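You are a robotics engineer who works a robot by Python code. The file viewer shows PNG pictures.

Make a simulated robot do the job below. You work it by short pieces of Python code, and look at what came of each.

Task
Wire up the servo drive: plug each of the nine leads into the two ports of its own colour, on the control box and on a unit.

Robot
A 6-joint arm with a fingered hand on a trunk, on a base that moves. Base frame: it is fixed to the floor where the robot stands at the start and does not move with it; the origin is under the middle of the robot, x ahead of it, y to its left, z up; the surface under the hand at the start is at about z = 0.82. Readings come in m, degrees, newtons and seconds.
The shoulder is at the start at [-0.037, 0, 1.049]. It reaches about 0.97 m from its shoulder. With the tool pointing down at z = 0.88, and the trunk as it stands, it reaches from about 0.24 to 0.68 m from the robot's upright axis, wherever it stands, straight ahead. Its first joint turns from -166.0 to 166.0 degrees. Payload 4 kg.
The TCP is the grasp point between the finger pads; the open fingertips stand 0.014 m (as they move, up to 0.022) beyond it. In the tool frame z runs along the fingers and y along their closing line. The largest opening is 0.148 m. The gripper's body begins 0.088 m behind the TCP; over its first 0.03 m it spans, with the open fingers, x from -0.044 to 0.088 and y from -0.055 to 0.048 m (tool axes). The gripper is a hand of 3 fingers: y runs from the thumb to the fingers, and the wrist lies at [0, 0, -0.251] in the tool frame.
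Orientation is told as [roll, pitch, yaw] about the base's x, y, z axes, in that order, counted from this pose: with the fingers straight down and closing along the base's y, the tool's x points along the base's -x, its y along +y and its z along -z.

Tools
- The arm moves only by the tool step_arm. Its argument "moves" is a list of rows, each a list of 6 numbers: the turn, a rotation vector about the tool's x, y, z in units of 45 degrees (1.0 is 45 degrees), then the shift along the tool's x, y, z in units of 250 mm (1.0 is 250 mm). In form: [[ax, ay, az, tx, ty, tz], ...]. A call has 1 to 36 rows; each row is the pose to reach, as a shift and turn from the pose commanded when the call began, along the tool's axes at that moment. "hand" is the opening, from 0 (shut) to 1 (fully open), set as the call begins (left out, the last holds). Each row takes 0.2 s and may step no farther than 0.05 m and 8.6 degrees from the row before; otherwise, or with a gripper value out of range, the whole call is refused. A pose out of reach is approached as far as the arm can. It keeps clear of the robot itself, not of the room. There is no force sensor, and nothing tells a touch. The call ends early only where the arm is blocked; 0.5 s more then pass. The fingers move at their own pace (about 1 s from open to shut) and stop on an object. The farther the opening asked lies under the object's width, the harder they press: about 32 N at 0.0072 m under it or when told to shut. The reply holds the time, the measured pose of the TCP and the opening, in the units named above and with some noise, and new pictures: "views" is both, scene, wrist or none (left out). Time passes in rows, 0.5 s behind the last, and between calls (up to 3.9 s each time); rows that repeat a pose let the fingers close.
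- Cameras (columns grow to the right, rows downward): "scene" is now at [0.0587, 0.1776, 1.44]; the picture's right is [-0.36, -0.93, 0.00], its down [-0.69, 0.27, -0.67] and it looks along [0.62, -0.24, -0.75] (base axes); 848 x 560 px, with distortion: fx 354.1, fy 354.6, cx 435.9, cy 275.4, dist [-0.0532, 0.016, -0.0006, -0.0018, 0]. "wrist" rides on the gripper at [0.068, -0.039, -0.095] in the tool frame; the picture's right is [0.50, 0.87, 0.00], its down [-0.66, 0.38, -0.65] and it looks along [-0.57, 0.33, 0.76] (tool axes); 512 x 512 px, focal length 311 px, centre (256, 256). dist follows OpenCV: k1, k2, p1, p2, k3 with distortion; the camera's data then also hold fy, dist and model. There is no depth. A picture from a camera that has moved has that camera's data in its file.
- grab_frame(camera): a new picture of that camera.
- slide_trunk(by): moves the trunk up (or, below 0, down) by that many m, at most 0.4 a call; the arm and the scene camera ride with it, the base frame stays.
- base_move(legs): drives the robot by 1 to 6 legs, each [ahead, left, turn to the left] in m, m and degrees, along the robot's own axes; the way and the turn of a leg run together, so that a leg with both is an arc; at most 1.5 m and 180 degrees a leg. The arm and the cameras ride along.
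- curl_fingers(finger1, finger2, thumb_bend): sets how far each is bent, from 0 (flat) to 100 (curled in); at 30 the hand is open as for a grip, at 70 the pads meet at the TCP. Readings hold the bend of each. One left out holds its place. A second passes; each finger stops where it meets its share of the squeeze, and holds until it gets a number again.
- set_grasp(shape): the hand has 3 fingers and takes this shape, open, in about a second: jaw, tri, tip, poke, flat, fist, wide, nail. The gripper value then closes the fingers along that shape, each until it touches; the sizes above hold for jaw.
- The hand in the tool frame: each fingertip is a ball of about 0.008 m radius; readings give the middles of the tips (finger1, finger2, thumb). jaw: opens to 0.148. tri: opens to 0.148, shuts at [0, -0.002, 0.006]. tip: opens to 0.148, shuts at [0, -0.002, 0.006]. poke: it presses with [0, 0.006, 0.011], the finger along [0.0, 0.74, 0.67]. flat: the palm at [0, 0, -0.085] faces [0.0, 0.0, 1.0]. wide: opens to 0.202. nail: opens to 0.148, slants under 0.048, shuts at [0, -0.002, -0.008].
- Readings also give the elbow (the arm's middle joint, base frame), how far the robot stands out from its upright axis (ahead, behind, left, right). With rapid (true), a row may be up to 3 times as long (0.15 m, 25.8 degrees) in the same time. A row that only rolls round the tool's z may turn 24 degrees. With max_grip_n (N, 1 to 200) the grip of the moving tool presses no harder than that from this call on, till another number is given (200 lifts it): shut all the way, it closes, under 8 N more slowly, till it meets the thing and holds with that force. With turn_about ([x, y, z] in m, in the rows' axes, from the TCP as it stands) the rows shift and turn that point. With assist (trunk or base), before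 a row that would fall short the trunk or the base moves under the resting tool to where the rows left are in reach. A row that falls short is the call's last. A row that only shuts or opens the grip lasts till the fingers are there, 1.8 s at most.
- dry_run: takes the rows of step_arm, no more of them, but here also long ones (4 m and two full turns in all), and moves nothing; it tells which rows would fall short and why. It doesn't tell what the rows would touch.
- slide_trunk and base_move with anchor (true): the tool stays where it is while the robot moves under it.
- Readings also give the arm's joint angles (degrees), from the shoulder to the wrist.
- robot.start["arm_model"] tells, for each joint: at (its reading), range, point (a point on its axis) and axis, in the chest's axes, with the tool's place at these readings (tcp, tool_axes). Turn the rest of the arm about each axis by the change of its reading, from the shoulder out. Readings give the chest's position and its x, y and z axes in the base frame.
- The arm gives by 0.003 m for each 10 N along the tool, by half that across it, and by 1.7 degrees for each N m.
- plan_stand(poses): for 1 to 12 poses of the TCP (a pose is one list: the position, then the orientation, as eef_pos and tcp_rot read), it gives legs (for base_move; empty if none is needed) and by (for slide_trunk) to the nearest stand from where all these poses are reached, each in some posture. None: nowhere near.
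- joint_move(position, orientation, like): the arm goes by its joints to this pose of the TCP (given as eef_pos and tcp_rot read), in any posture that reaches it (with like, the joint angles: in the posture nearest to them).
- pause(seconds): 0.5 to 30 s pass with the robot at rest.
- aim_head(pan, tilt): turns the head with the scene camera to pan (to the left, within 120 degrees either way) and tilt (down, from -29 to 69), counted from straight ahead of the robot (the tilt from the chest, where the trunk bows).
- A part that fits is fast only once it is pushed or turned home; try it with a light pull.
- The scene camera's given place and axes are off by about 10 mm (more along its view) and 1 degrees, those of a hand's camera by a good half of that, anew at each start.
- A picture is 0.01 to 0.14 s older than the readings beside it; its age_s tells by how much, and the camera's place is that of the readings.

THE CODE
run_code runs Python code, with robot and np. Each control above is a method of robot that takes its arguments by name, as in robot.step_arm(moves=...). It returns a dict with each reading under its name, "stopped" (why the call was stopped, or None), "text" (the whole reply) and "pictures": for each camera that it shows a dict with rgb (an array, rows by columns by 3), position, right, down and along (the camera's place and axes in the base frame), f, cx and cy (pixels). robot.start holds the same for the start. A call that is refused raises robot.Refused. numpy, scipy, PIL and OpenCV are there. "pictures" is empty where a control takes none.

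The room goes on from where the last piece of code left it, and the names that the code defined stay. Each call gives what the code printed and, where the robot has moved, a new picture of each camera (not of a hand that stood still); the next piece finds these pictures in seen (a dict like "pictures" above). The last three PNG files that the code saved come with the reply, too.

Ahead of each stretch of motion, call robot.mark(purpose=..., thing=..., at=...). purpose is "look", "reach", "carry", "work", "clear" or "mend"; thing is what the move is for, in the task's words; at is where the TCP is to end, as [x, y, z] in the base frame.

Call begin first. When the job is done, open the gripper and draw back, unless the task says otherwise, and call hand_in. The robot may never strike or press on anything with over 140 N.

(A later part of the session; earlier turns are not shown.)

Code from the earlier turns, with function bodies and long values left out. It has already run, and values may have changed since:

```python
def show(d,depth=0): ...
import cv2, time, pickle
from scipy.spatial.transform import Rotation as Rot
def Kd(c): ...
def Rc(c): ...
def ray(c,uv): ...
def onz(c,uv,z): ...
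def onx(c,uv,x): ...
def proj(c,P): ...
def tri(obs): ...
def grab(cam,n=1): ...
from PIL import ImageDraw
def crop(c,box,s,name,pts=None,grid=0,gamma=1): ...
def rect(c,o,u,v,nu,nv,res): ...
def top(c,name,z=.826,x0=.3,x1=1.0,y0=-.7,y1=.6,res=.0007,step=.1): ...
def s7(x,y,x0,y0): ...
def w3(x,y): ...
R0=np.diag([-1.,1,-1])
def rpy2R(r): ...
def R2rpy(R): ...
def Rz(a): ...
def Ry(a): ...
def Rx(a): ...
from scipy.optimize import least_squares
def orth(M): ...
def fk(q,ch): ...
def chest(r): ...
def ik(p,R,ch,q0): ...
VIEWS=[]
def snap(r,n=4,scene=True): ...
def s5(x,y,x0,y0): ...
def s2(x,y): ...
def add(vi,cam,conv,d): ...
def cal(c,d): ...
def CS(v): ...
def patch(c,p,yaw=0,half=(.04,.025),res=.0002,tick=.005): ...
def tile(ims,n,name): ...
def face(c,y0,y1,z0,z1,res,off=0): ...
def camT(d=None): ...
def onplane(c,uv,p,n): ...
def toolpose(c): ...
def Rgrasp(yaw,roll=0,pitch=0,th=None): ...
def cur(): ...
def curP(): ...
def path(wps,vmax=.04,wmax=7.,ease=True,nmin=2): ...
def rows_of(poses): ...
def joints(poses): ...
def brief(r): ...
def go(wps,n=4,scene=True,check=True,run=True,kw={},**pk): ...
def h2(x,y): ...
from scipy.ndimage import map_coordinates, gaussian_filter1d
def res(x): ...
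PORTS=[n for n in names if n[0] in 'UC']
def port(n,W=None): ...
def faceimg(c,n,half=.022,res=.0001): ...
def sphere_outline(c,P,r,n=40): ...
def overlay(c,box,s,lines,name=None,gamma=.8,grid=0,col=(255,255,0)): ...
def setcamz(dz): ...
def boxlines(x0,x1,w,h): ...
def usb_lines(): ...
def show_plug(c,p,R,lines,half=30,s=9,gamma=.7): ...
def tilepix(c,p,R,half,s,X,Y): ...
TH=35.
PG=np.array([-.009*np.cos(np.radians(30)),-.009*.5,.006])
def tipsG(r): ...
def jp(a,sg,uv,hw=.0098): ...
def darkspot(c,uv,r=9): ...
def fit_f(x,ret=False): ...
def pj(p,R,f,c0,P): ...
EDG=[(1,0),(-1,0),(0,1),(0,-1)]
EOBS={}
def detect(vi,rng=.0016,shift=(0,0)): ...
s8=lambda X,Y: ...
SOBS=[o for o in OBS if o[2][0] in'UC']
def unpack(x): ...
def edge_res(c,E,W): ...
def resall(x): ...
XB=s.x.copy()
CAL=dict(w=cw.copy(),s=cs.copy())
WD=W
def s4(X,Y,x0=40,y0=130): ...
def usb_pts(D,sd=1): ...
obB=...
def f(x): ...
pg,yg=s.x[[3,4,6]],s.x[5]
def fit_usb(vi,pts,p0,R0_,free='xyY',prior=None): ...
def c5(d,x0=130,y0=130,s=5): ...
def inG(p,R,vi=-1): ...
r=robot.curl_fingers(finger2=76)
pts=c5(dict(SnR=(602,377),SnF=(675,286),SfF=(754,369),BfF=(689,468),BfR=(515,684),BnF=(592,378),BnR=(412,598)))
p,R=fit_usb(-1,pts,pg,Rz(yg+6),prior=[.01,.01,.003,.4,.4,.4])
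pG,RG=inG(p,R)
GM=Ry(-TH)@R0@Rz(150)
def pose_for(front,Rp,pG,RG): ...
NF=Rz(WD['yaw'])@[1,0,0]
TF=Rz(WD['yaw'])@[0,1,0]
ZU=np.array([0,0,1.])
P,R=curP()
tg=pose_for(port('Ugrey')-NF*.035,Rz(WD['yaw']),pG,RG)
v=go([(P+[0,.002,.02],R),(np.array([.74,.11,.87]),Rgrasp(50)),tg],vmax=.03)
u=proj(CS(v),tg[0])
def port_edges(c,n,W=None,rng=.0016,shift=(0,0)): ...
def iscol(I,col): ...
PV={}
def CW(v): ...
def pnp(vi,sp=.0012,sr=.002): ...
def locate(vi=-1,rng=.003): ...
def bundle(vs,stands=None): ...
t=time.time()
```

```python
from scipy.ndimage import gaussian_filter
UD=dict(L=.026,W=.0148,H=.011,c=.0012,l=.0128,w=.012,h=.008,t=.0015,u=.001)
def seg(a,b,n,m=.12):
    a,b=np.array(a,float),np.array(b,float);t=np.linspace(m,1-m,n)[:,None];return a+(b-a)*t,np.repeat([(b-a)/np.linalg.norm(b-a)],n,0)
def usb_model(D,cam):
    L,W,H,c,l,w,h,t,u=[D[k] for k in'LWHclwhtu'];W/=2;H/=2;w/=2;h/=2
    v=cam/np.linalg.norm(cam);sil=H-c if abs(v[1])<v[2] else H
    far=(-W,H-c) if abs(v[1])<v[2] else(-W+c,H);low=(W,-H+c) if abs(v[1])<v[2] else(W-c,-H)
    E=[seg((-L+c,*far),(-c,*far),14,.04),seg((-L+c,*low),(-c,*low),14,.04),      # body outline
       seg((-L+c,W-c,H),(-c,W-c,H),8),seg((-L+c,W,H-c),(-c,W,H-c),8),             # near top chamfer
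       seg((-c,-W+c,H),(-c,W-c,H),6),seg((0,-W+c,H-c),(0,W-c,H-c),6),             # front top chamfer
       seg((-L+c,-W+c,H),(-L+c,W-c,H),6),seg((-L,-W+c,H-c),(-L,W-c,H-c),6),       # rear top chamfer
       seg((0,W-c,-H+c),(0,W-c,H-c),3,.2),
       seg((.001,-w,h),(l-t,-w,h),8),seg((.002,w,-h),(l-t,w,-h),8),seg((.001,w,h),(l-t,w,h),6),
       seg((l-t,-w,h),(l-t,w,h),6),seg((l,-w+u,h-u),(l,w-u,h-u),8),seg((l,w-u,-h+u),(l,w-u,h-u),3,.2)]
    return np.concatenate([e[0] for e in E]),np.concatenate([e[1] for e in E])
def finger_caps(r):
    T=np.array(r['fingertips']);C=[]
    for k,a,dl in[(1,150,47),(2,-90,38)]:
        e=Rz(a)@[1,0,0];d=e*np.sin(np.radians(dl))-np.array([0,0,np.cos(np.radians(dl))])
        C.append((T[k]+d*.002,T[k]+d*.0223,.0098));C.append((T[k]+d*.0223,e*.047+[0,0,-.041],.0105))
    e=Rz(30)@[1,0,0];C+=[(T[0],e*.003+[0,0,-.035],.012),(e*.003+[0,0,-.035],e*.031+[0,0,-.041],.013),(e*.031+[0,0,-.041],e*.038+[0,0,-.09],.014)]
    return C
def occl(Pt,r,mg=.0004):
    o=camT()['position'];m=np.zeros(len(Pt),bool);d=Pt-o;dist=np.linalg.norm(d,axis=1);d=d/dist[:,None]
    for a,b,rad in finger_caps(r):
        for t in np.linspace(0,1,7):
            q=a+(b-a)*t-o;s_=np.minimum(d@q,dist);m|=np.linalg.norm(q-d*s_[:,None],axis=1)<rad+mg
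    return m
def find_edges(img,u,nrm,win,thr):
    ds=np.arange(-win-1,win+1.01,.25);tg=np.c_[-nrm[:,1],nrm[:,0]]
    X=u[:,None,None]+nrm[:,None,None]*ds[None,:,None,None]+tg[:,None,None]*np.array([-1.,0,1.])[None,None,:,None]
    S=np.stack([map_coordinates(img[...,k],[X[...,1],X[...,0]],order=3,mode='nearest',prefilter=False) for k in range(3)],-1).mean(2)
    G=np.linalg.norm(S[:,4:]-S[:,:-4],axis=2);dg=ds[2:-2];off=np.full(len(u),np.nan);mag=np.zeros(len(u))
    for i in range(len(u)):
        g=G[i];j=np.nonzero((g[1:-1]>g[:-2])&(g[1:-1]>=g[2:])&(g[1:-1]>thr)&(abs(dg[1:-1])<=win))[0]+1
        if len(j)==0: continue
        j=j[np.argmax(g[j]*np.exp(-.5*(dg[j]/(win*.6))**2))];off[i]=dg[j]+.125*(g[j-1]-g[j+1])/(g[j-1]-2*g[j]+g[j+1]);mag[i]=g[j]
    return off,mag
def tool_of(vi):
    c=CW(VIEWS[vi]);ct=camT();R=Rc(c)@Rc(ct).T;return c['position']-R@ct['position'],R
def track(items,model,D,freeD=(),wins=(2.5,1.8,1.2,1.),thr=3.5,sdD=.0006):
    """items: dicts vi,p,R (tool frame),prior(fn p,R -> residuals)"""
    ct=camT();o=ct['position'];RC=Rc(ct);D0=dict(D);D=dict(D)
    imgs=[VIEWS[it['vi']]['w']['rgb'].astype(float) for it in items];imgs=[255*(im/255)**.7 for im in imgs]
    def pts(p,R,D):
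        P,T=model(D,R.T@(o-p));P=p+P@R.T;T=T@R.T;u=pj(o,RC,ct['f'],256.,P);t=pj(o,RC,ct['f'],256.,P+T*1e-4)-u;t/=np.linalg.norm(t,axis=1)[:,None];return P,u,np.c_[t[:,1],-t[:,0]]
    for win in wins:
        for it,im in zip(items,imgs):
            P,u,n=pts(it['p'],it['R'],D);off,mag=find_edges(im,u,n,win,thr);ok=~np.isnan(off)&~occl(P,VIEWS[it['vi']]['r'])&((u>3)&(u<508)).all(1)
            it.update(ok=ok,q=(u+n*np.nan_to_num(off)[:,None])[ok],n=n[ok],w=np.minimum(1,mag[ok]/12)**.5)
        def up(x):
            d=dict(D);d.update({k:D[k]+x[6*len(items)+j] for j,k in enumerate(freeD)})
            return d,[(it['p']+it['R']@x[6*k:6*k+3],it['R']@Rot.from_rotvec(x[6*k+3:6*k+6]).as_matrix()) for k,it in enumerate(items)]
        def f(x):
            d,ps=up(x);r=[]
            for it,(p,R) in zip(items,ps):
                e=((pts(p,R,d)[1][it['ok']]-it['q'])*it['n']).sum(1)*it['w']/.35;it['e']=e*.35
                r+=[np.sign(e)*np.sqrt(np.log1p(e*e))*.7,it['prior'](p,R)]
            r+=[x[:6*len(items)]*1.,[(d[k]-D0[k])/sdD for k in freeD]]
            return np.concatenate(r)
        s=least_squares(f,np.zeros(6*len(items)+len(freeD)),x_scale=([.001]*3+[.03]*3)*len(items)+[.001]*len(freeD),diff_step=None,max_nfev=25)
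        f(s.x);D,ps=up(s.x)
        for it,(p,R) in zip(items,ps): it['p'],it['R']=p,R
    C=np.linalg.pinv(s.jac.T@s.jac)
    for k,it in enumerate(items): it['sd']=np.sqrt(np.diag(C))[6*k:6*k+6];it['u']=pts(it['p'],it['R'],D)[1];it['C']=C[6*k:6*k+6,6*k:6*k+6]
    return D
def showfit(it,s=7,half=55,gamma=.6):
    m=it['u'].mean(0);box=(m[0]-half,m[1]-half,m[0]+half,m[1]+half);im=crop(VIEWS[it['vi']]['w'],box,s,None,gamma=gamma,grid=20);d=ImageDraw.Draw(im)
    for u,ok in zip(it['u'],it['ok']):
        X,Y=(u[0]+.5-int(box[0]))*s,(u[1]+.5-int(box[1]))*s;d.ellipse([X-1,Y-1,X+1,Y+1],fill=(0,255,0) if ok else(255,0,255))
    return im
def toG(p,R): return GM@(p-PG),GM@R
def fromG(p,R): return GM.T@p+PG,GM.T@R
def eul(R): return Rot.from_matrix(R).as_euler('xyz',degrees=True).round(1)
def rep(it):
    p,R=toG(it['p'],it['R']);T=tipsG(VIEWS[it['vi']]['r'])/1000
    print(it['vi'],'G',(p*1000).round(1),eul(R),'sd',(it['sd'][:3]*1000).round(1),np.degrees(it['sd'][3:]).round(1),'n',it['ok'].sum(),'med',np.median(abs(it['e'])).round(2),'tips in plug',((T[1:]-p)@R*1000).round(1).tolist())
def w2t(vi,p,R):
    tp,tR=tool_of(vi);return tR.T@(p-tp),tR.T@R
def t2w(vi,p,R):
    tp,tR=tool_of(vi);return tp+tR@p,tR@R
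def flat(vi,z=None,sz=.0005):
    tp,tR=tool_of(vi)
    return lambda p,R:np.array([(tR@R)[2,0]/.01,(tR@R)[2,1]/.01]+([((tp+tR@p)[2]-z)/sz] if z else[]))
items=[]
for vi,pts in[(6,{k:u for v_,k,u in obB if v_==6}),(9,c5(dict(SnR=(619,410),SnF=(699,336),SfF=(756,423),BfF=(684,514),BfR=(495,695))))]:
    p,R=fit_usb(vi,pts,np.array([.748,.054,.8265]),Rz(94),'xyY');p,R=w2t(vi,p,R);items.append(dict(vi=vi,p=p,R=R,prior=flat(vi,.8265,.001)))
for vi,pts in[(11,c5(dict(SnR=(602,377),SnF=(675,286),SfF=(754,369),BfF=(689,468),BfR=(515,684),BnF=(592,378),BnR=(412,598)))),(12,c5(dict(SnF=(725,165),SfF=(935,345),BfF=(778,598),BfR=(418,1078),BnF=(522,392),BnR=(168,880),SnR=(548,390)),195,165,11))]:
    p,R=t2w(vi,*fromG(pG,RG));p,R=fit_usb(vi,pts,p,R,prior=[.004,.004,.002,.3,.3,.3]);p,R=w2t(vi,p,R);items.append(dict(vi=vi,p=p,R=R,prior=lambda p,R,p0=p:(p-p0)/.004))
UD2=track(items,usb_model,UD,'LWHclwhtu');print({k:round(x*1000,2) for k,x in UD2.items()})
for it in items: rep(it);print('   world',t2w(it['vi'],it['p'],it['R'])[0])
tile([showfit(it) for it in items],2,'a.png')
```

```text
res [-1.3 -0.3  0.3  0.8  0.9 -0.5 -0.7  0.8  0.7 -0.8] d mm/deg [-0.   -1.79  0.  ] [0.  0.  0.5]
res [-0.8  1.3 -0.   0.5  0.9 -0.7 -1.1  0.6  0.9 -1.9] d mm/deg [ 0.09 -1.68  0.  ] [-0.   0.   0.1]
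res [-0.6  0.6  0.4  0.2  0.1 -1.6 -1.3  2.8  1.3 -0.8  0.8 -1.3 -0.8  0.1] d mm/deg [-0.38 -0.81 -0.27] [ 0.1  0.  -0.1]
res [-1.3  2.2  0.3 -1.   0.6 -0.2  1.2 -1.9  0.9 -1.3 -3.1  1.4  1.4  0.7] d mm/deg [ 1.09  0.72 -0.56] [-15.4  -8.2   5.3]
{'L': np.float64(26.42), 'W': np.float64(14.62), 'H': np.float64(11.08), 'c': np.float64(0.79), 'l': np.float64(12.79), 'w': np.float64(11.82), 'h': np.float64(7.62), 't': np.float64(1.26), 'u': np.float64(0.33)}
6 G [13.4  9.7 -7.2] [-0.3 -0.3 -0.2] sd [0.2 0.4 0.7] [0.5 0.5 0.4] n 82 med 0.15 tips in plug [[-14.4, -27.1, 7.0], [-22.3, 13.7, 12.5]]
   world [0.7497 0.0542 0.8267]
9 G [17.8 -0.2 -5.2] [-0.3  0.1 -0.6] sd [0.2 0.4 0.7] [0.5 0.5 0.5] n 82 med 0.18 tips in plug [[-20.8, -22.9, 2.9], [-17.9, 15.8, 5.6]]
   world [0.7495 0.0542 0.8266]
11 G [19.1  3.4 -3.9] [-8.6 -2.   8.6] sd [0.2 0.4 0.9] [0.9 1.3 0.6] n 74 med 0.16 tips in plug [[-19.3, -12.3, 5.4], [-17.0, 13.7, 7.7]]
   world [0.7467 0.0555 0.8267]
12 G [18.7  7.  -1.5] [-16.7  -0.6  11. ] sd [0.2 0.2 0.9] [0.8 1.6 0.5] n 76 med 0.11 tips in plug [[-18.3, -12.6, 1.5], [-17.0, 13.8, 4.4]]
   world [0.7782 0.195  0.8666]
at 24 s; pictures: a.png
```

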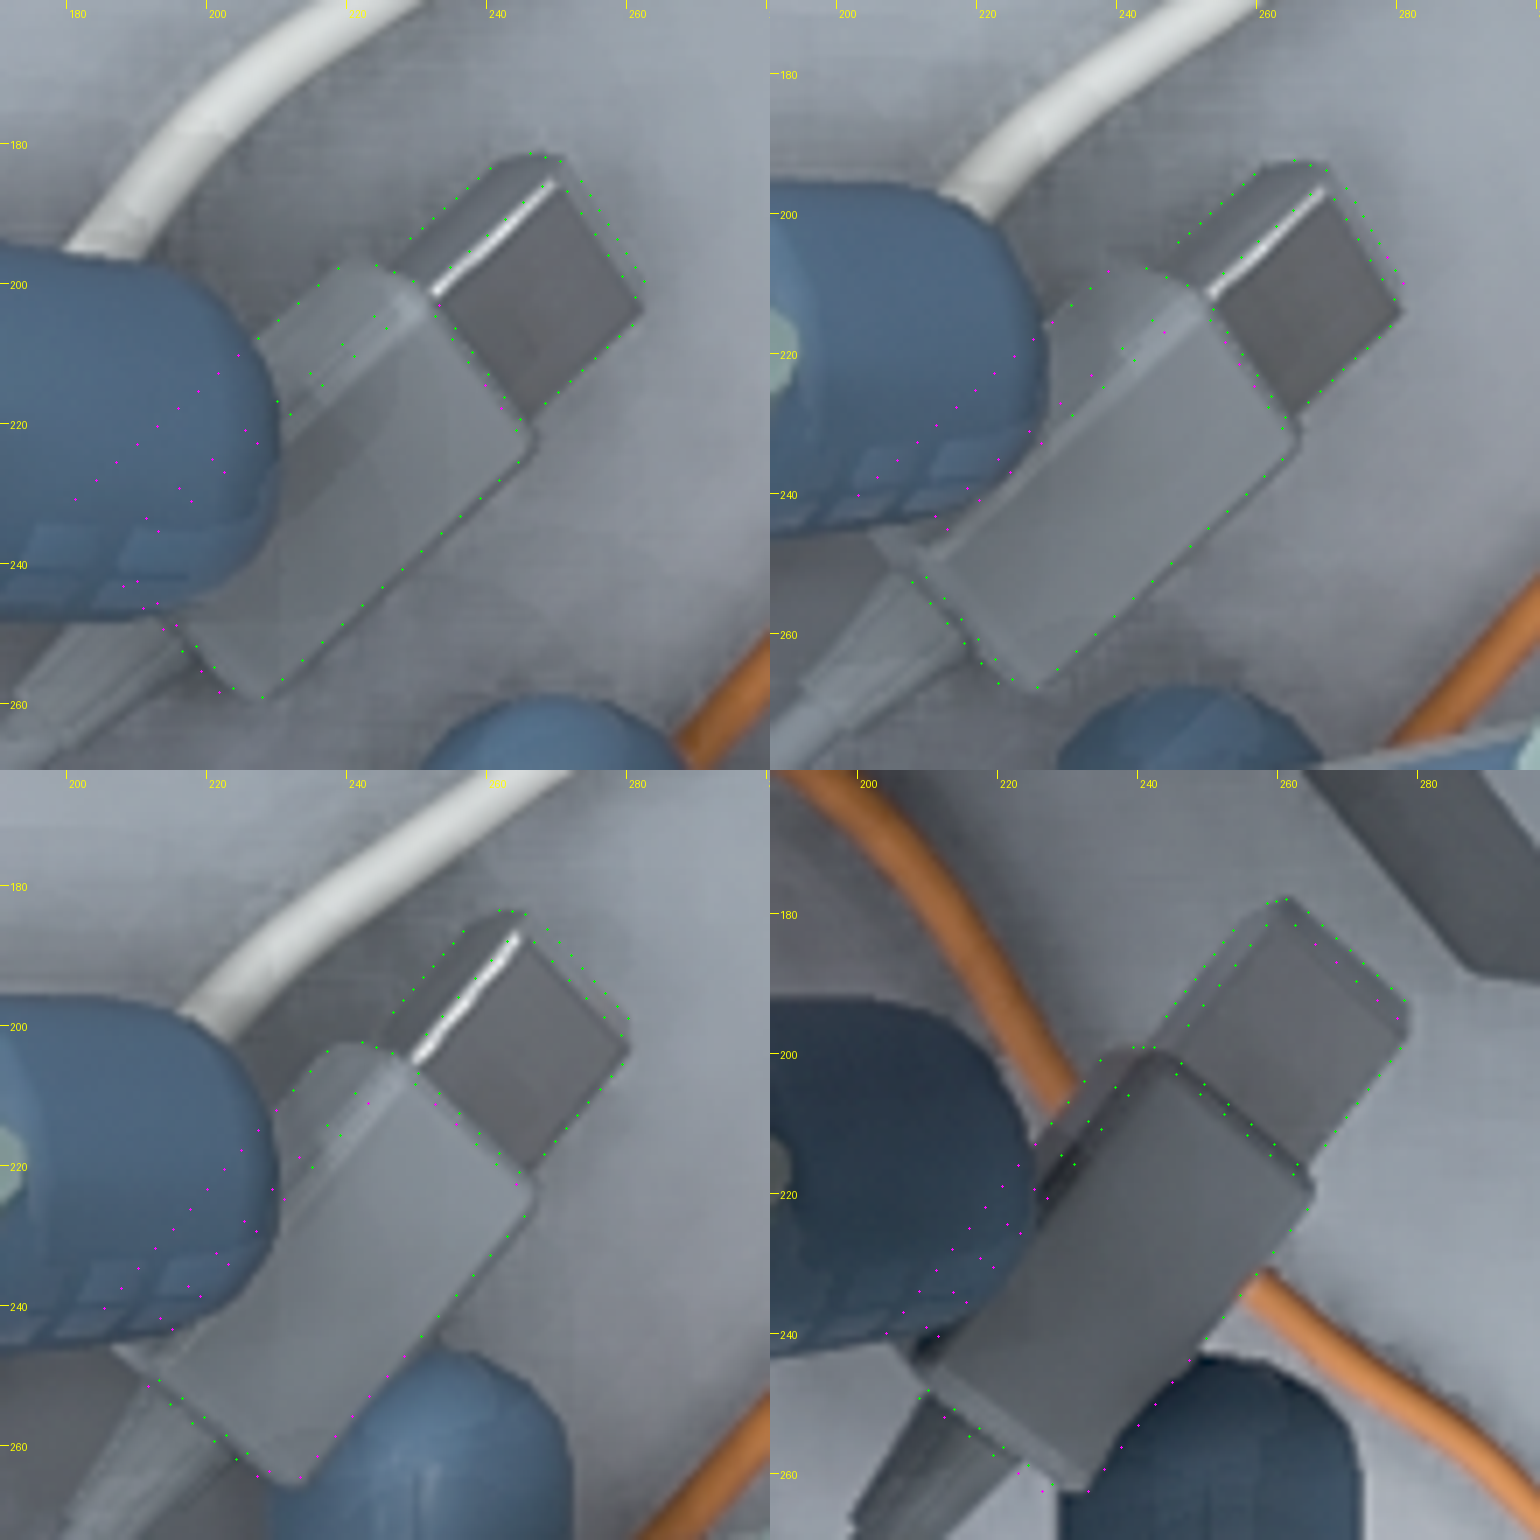

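```python
UD=UD2;IT=items[-1]
def cur(): return tool_of(len(VIEWS)-1)
def axes():
    global NF,TF,RP
    RP=Rz(WD['yaw']);NF,TF=RP[:,0],RP[:,1]
axes()
def aim(n,d,it,l,off=(0,0),Rp=None):
    Rp=RP if Rp is None else Rp
    tR=Rp@it['R'].T;tip=port(n)-NF*d+TF*off[0]+ZU*off[1];tp=tip-Rp[:,0]*l-tR@it['p'];return tp+tR@PG,tR
def err(n,it,l):
    p,R=t2w(it['vi'],it['p'],it['R']);e=RP.T@(p+R[:,0]*l-port(n))*1000
    print('tip vs',n,'(in, left, up) mm',e.round(2),'angles',eul(RP.T@R));return e
def retrack(it,model,D,sp=.003,sr=.15,extra=None,**k):
    p0,R0_=it['p'],it['R'];vi=len(VIEWS)-1
    def prior(p,R):
        r=np.r_[(p-p0)/sp,Rot.from_matrix(R0_.T@R).as_rotvec()/sr]
        return np.r_[r,extra(vi,p,R)] if extra else r
    n=dict(vi=vi,p=p0,R=R0_,prior=prior);track([n],model,D,**k);rep(n);return n
def midprior(vi,p,R,off=.0006):
    T=(np.array(VIEWS[vi]['r']['fingertips'])[1:]-p)@R;return [(T[:,1].mean()-off)/.0005]
def insview(n,it,name='a.png',s=8):
    c=CW(VIEWS[it['vi']]);m=it['u'].mean(0)+[15,-15];box=(m[0]-70,m[1]-65,m[0]+70,m[1]+65);im=crop(c,box,s,None,gamma=.6,grid=20);d=ImageDraw.Draw(im)
    def dot(u,col):
        X,Y=(u[0]+.5-int(box[0]))*s,(u[1]+.5-int(box[1]))*s;d.ellipse([X-1,Y-1,X+1,Y+1],fill=col)
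    for u,ok in zip(it['u'],it['ok']): dot(u,(0,255,0) if ok else(255,0,255))
    for a,b in[(0,0),(1,1),(1,-1),(-1,1),(-1,-1)]: dot(proj(c,port(n)+WD['h']*(a*TF+b*ZU)),(255,255,0))
    if name: im.save(name)
    return im
locate();err('Ugrey',IT,UD['l'])
tg=aim('Ugrey',.003,IT,UD['l'])
v=go([aim('Ugrey',.011,IT,UD['l']),tg],vmax=.008,wmax=5,scene=False)
locate();IT=retrack(IT,usb_model,UD,extra=midprior);err('Ugrey',IT,UD['l']);insview('Ugrey',IT);
```

```text
locate 12 {'Cgrey': 2, 'Cred': 4, 'Cwhite': 4, 'Cyellow': 6, 'Ugrey': 8, 'Ured': 8} (array([-0.52,  0.12,  0.44]), array([ 0.09, -0.01,  0.04]), 0.11)
tip vs Ugrey (in, left, up) mm [-23.16   4.09   1.11] angles [-13.2  -2.5   2.7]
7 rows; q min [-15.   6.  96. -26.  25.  76.] max [ -9.   9. 101.   6.  27. 100.] err 0.0
{'clock': 25.3, 'stopped': None, 'eef_pos': [0.7818, 0.1813, 0.8764], 'tcp_rot': [0.4, 34.6, -163.4], 'bend': [100.0, 70.0, 35.0], 'fingertips': [[-0.0177, -0.0094, -0.0459], [-0.008, 0.0045, 0.0049], [0.0, -0.0208, 0.0067]], 'joint angles': [-8.3, 8.7, 0.0, 96.3, 7.0, 27.2, 75.3]}
miss mm [ 0.04 -2.65  0.46] deg [ 0.12  0.22 -0.04]
locate 13 {'Ugrey': 6, 'Ured': 6} (array([-0.38,  0.49,  0.2 ]), array([ 0.02,  0.01, -0.08]), 0.19)
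13 G [18.6  7.1 -1.5] [-16.2   1.   10.1] sd [0.1 0.1 0.5] [0.8 1.3 0.4] n 73 med 0.12 tips in plug [[-18.1, -12.8, 1.1], [-17.0, 13.6, 3.8]]
tip vs Ugrey (in, left, up) mm [-3.57 -2.09  0.14] angles [ 0.7  2.  -0.3]
at 25 s; pictures: scene, wrist, a.png
```

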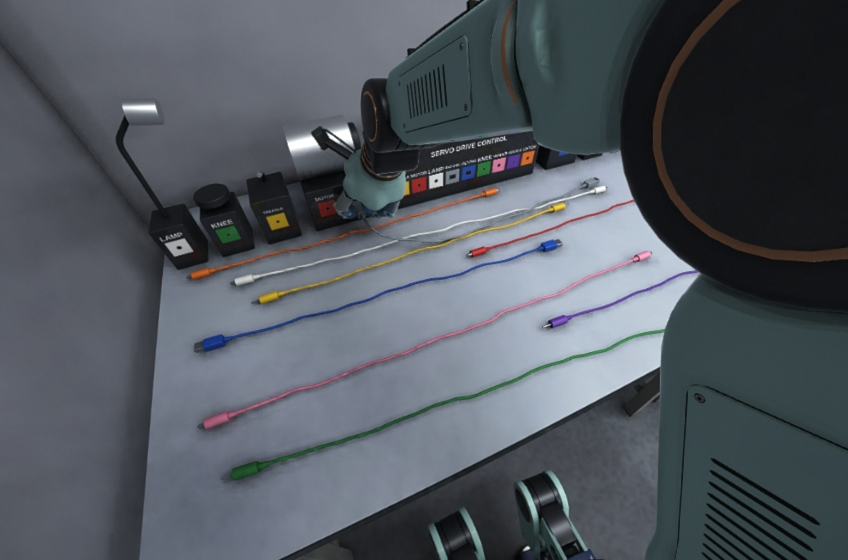

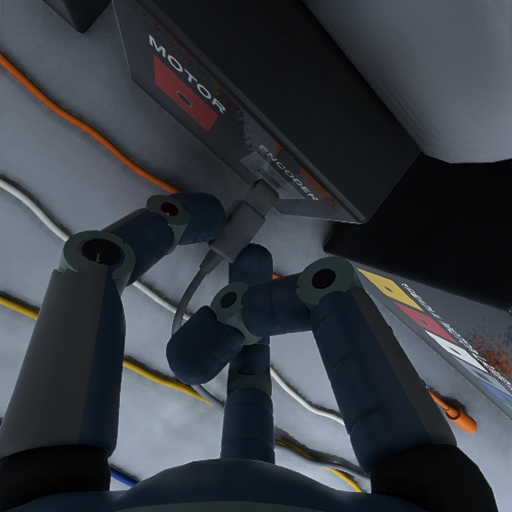

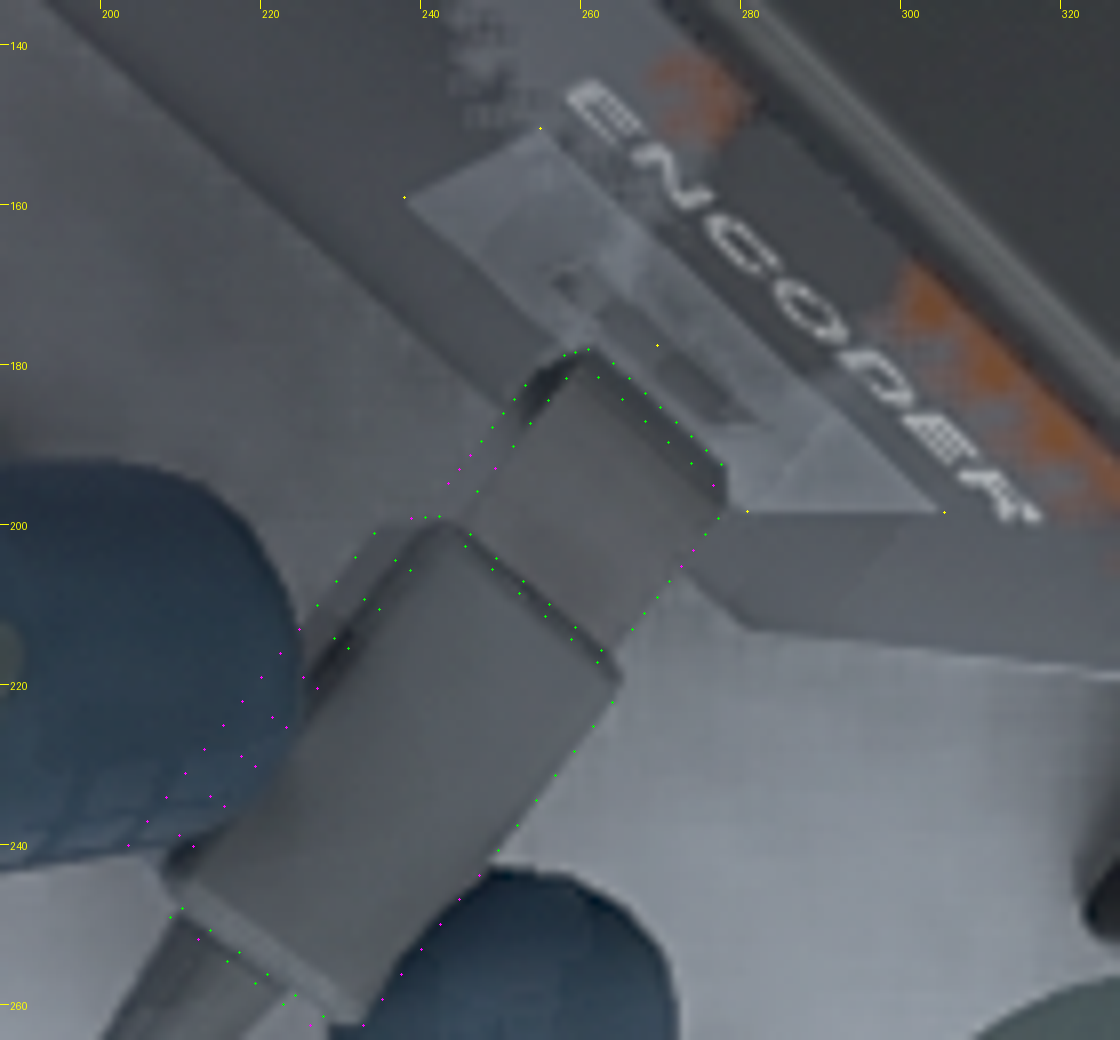

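```python
def shift(dv,**k):
    """moves given in port axes (in, left, up), mm, cumulative from now"""
    P,R=curP();return go([(P+RP@np.array(d)/1000,R) for d in dv],**k)
def rel(dv,n=4,scene=False,rot=None,kw={}):
    P,R=curP();poses=[]
    for i,d in enumerate(dv):
        Ri=R if rot is None else Rot.from_rotvec(RP@np.radians(rot)*min(1,(i+1)/2)).as_matrix()@R
        poses.append((P+RP@np.array(d)/1000,Ri))
    r=robot.step_arm(moves=rows_of(poses),**kw);v=snap(r,n,scene);locate()
    print('stopped',r['stopped'],'moved',(RP.T@(curP()[0]-P)*1000).round(2),'asked',np.round(dv[-1],2),'tips',tipsG(r)[1:].tolist());return v
robot.mark(purpose='work',thing='grey plug into the motor port',at=[float(x) for x in cur()[0]+NF*.016])
v=rel([(1,1.6,0),(2.2,2.1,-.1),(3.5,2.1,-.1),(5.5,2.1,-.1)])
IT=retrack(IT,usb_model,UD,extra=midprior);err('Ugrey',IT,UD['l']);insview('Ugrey',IT);
```

```text
locate 14 {'Ugrey': 6, 'Ured': 6} (array([0.88, 0.66, 1.  ]), array([ 0.05,  0.01, -0.07]), 0.18)
stopped None moved [ 5.77  1.97 -0.5 ] asked [ 5.5  2.1 -0.1] tips [[2.9, -7.9, 3.4], [-0.7, 18.0, -1.4]]
14 G [18.5  8.1 -0. ] [-16.6  -5.4  13.8] sd [0.1 0.1 0.4] [0.9 1.3 0.4] n 73 med 0.22 tips in plug [[-18.6, -12.8, 1.6], [-16.4, 13.6, 4.2]]
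tip vs Ugrey (in, left, up) mm [2.34 0.78 3.05] angles [ 0.4 -5.3  1.3]
at 26 s; pictures: scene, wrist, a.png
```

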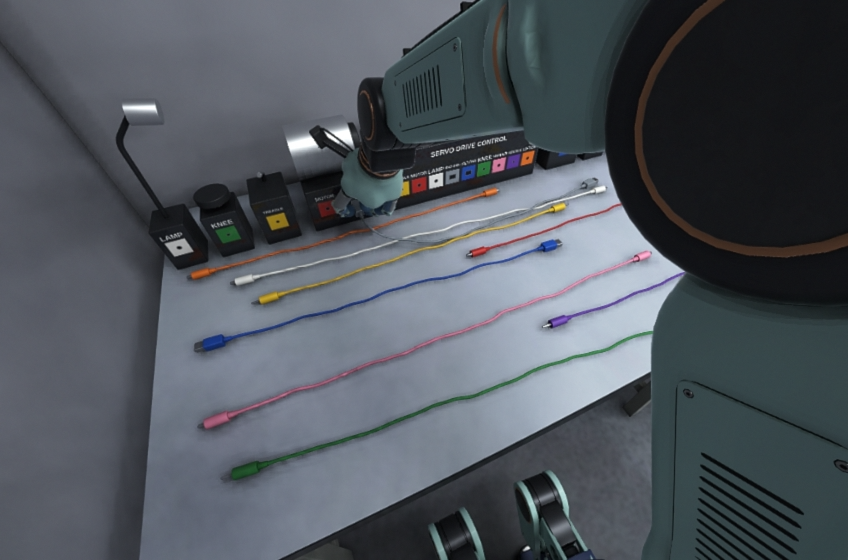

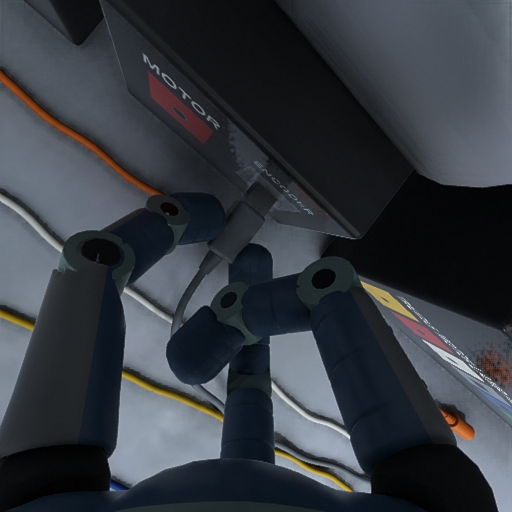

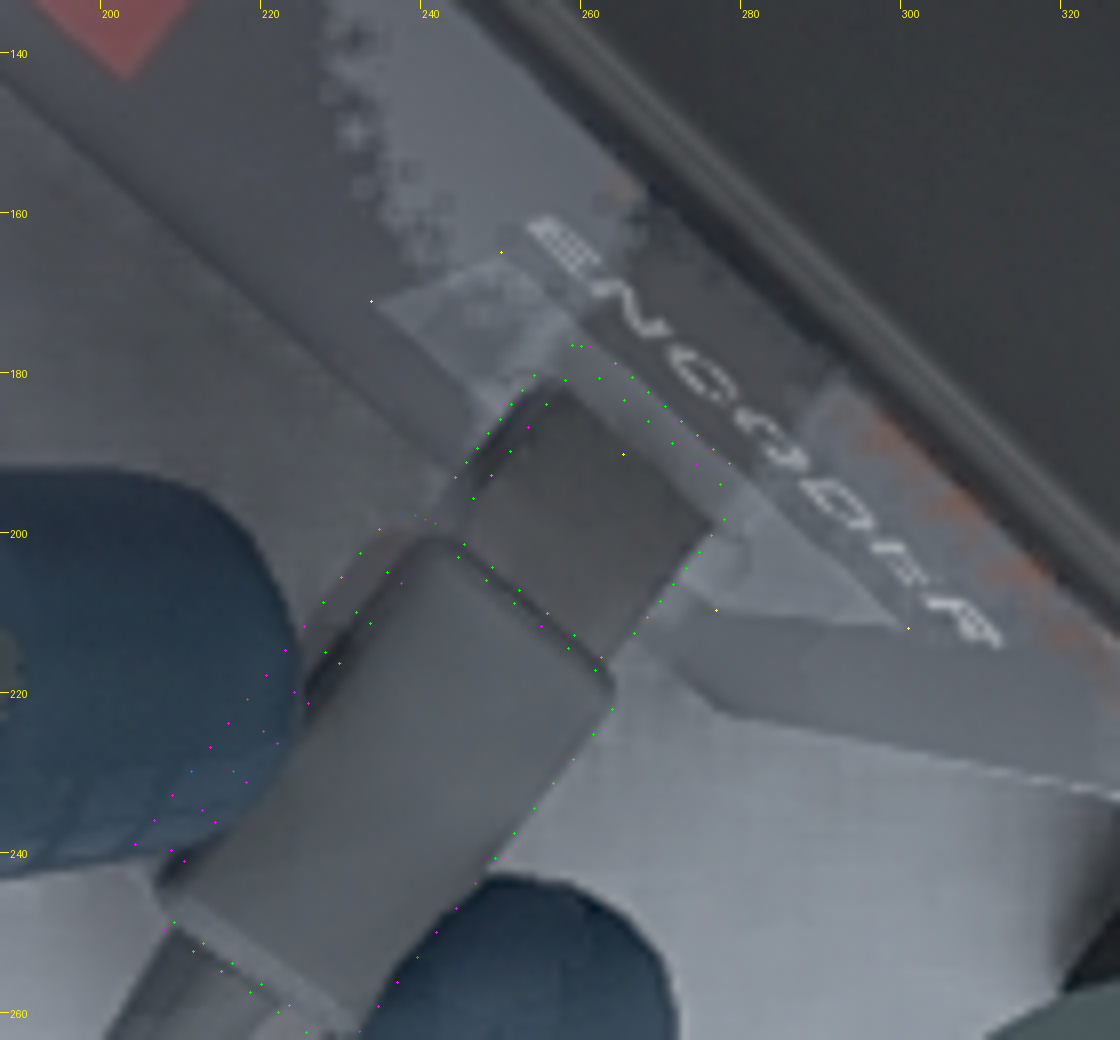

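```python
occl0=occl
def occl(Pt,r,mg=.0004):
    vi=[k for k,w in enumerate(VIEWS) if w['r'] is r][0];tp,tR=tool_of(vi);Pw=tp+Pt@tR.T
    return occl0(Pt,r,mg)|((Pw-port('Cgrey'))@NF>-.0008)
IT=retrack(dict(p=items[-1]['p'],R=items[-1]['R']),usb_model,UD,sp=.001,sr=.03,extra=midprior);e=err('Ugrey',IT,UD['l'])
v=rel([(2,0,0),(5,0,0),(8,0,0),(10.5,0,0),(12,0,0)])
IT=retrack(IT,usb_model,UD,sp=.002,sr=.05,extra=midprior);err('Ugrey',IT,UD['l']);insview('Ugrey',IT);
```

```text
14 G [18.4  7.4 -1.3] [-16.3  -0.8  11.4] sd [0.1 0.1 0.5] [0.8 1.5 0.5] n 54 med 0.15 tips in plug [[-18.2, -12.8, 1.4], [-16.6, 13.6, 4.1]]
tip vs Ugrey (in, left, up) mm [2.12 0.3  0.54] angles [ 0.6 -0.2  0.5]
locate 15 {} (array([0., 0., 0.]), array([0., 0., 0.]), None)
stopped None moved [10.71 -1.91  0.27] asked [12  0  0] tips [[1.5, -8.0, 3.5], [-1.7, 19.0, -1.7]]
15 G [17.7  7.4 -2. ] [-16.9  -0.9  11.1] sd [0.3 0.3 1.1] [1.3 2.6 1. ] n 22 med 0.24 tips in plug [[-18.8, -13.1, 2.0], [-16.8, 14.3, 4.9]]
tip vs Ugrey (in, left, up) mm [12.12 -1.33  0.18] angles [-0.2 -0.2  0.2]
at 28 s; pictures: scene, wrist, a.png
```

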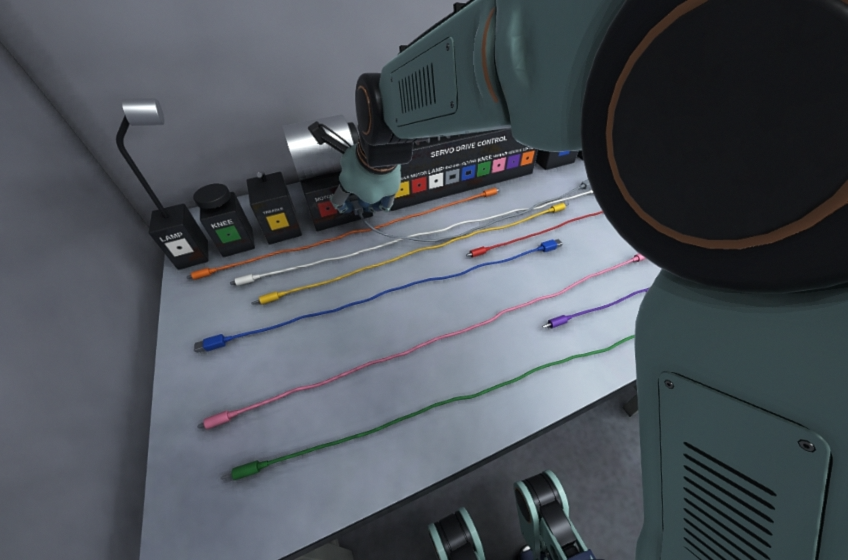

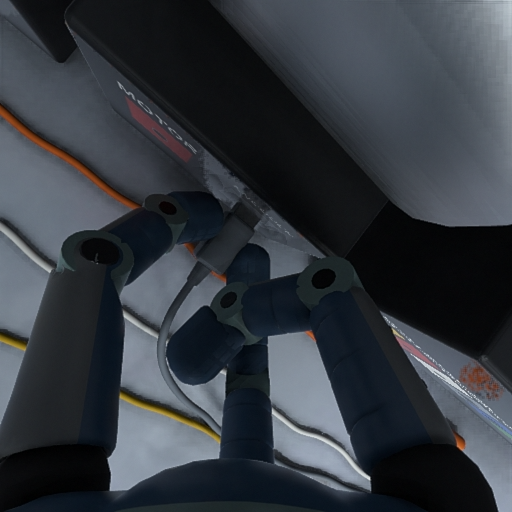

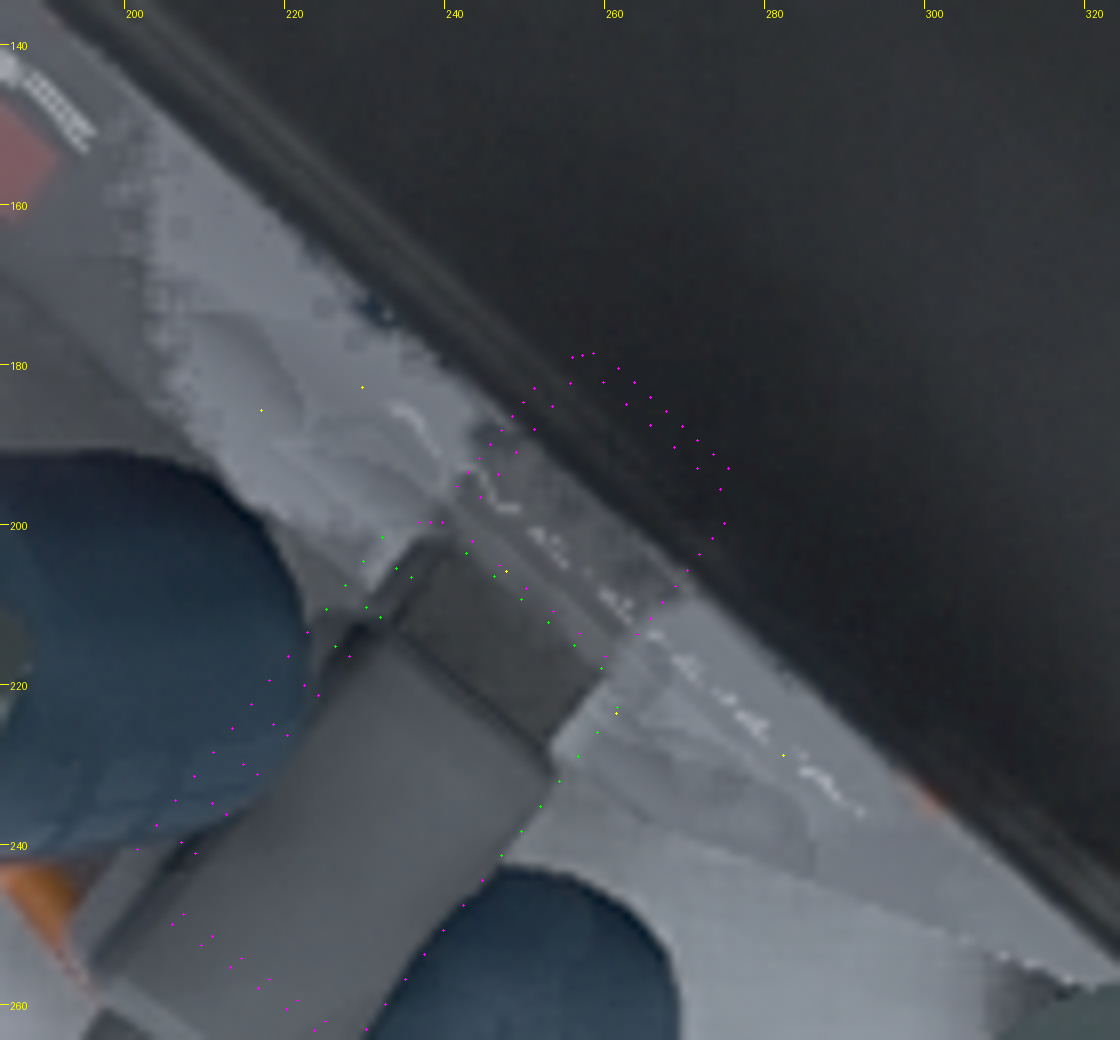

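```python
def locate2(vi=-1):
    """also at grazing angles: uses the lower front edge of the units when squares are unreadable"""
    locate(vi)
IT=retrack(dict(p=IT['p']-IT['R'][:,0]*.0063,R=IT['R']),usb_model,UD,sp=.002,sr=.05,extra=midprior,wins=(3.5,2.5,1.8,1.2,1));err('Ugrey',IT,UD['l'])
crop(VIEWS[-1]['w'],(150,160,330,330),7,'a.png',gamma=.5,grid=20)
insview('Ugrey',IT,'b.png')
for v in VIEWS[-4:]: print(v['r']['eef_pos'],toolpose(v['w'])[0],v['r']['joint angles'],v['r']['bend'],v['r']['fingertips'])
```

```text
15 G [11.5  5.6 -3.1] [-16.   -1.4  11. ] sd [0.1 0.2 0.6] [1.1 1.6 0.5] n 44 med 0.24 tips in plug [[-12.3, -12.9, 3.5], [-10.4, 14.6, 5.9]]
tip vs Ugrey (in, left, up) mm [ 5.69 -1.6  -0.88] angles [ 0.8 -0.7 -0.1]
[0.7619, 0.1877, 0.8775] [0.7629 0.1885 0.877 ] [-15.4, 6.0, 0.0, 101.5, -27.7, 26.2, 101.7] [100.0, 70.0, 35.0] [[-0.0177, -0.0094, -0.0459], [-0.008, 0.0045, 0.0049], [0.0, -0.0208, 0.0067]]
[0.7818, 0.1813, 0.8764] [0.7832 0.1818 0.8766] [-8.3, 8.7, 0.0, 96.3, 7.0, 27.2, 75.3] [100.0, 70.0, 35.0] [[-0.0177, -0.0094, -0.0459], [-0.008, 0.0045, 0.0049], [0.0, -0.0208, 0.0067]]
[0.7879, 0.184, 0.8761] [0.7875 0.1838 0.8753] [-8.5, 9.7, 0.0, 95.0, 6.6, 27.6, 75.8] [100.0, 70.0, 35.0] [[-0.0177, -0.0094, -0.0459], [-0.008, 0.0045, 0.0049], [0.0, -0.0208, 0.0067]]
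[0.7998, 0.1834, 0.876] [0.7993 0.1831 0.8766] [-8.2, 11.4, 0.0, 92.2, 6.8, 28.8, 75.4] [100.0, 70.0, 35.0] [[-0.0177, -0.0094, -0.0459], [-0.009, 0.004, 0.004], [-0.0003, -0.0221, 0.0064]]
at 28 s; pictures: a.png, b.png
```

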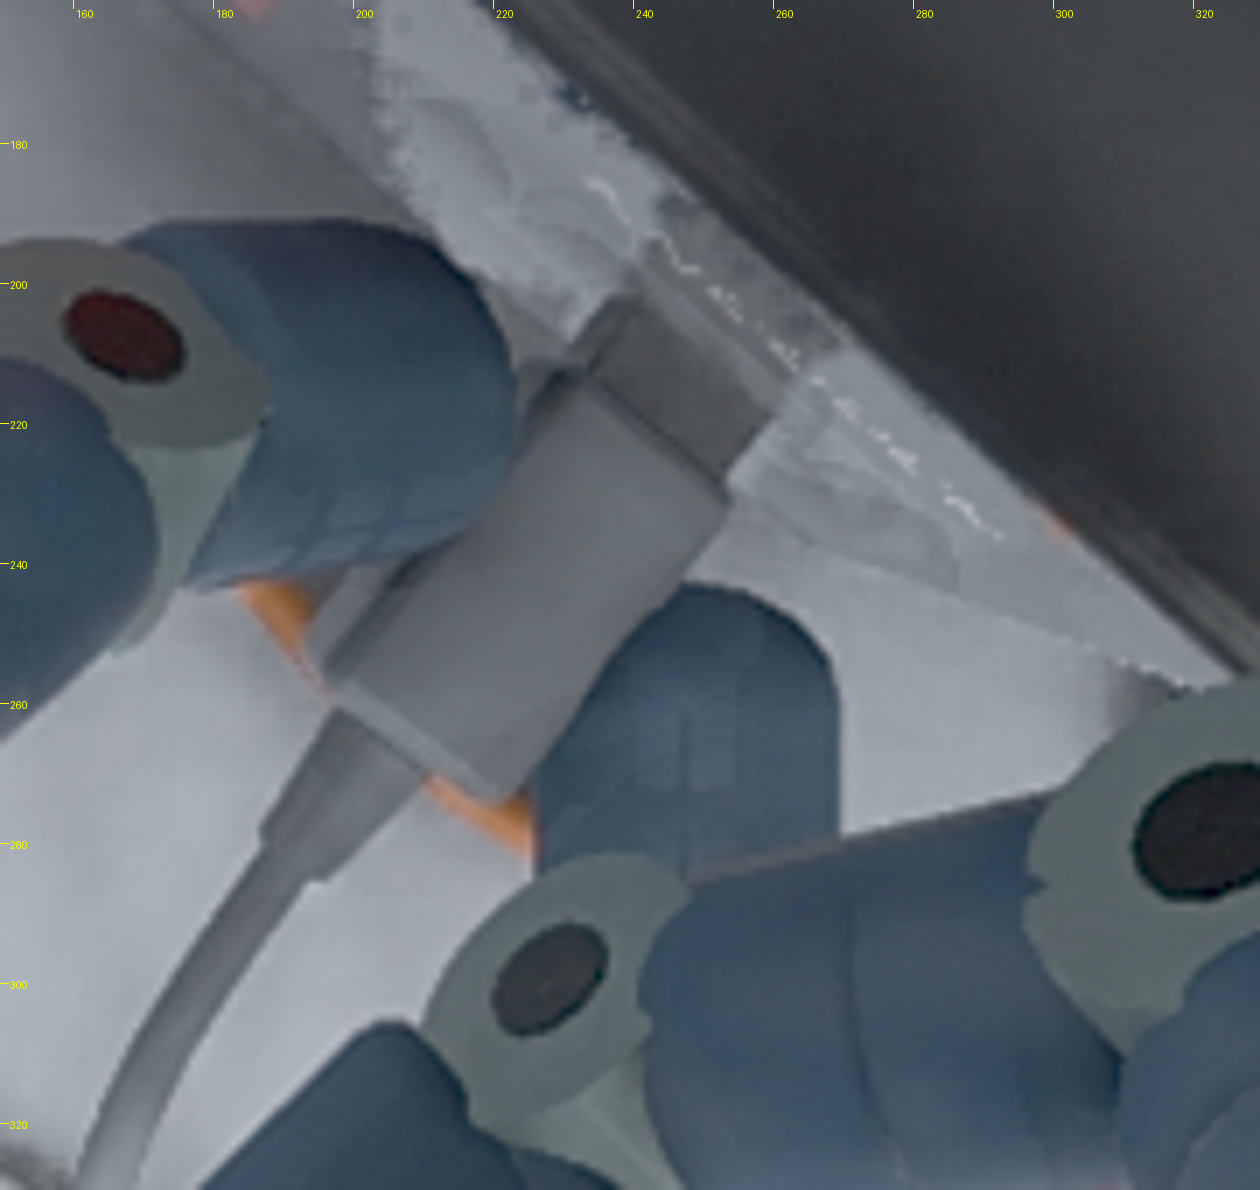

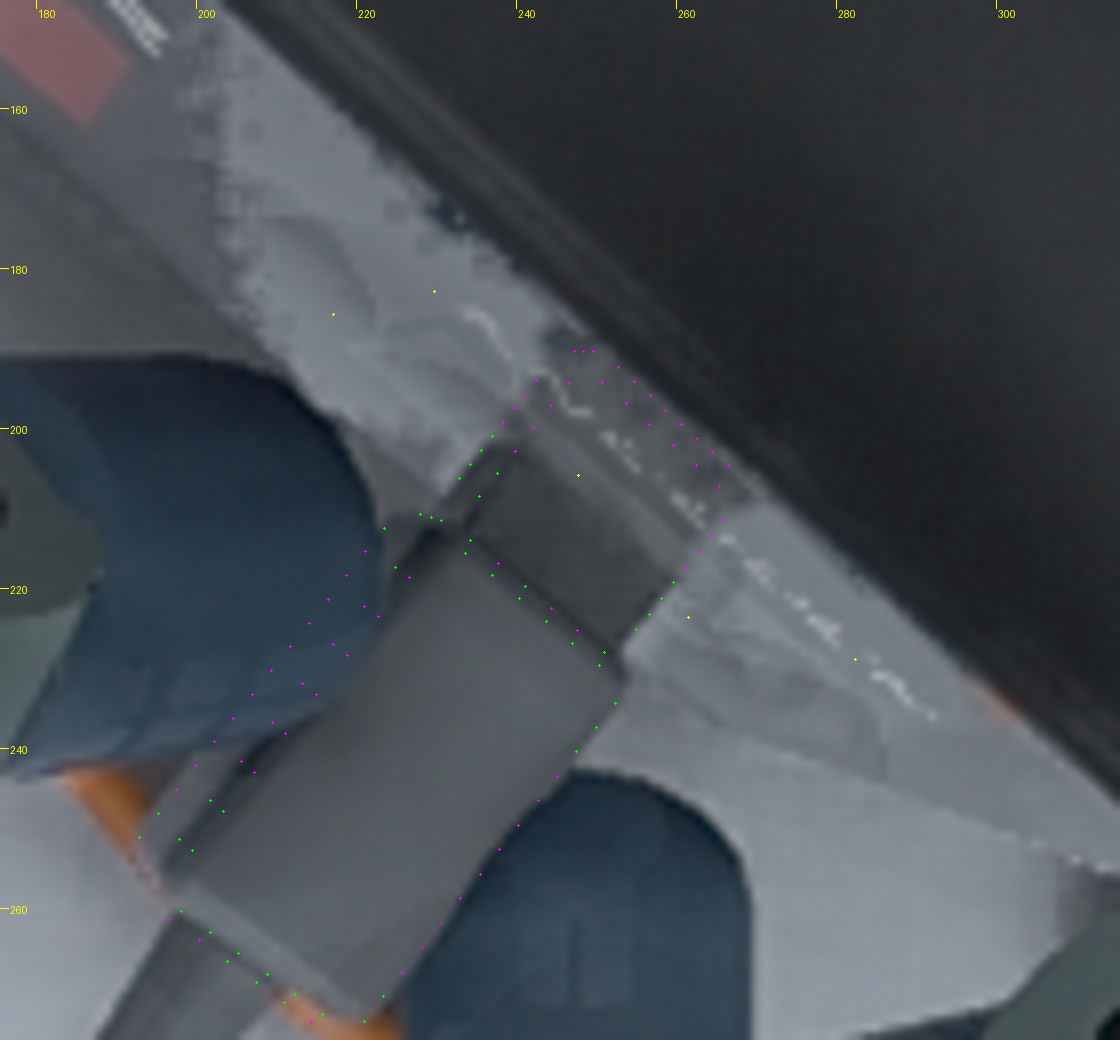

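```python
robot.mark(purpose='mend',thing='grey plug into the motor port',at=[float(x) for x in cur()[0]])
r=robot.curl_fingers(finger2=92);brief(r);print(tipsG(r));v=snap(r,scene=False)
IT=retrack(IT,usb_model,UD,sp=.002,sr=.05,extra=midprior,wins=(3.5,2.5,1.8,1.2,1));err('Ugrey',IT,UD['l'])
crop(VIEWS[-1]['w'],(150,160,330,330),5,'a.png',gamma=.5,grid=20)
```

```text
{'clock': 28.8, 'stopped': None, 'eef_pos': [0.8004, 0.1852, 0.8768], 'tcp_rot': [0.4, 34.7, -163.3], 'bend': [100.0, 73.0, 35.0], 'fingertips': [[-0.0177, -0.0094, -0.0459], [-0.0021, 0.0058, 0.0008], [-0.0003, -0.0221, 0.0064]], 'joint angles': [-8.3, 11.4, 0.0, 92.2, 6.7, 28.6, 75.6]}
[[-38.8  -0.7  36.2]
 [  5.3  -6.1  10. ]
 [ -1.7  19.   -1.7]]
16 G [11.6  4.7 -5.8] [-15.6  -2.5  12.1] sd [0.1 0.2 0.6] [1.3 1.6 0.5] n 38 med 0.15 tips in plug [[-7.7, -13.2, 13.0], [-9.8, 14.9, 8.8]]
tip vs Ugrey (in, left, up) mm [ 6.73 -0.53 -2.78] angles [ 1.3 -2.   0.5]
at 29 s; pictures: scene, wrist, a.png
```

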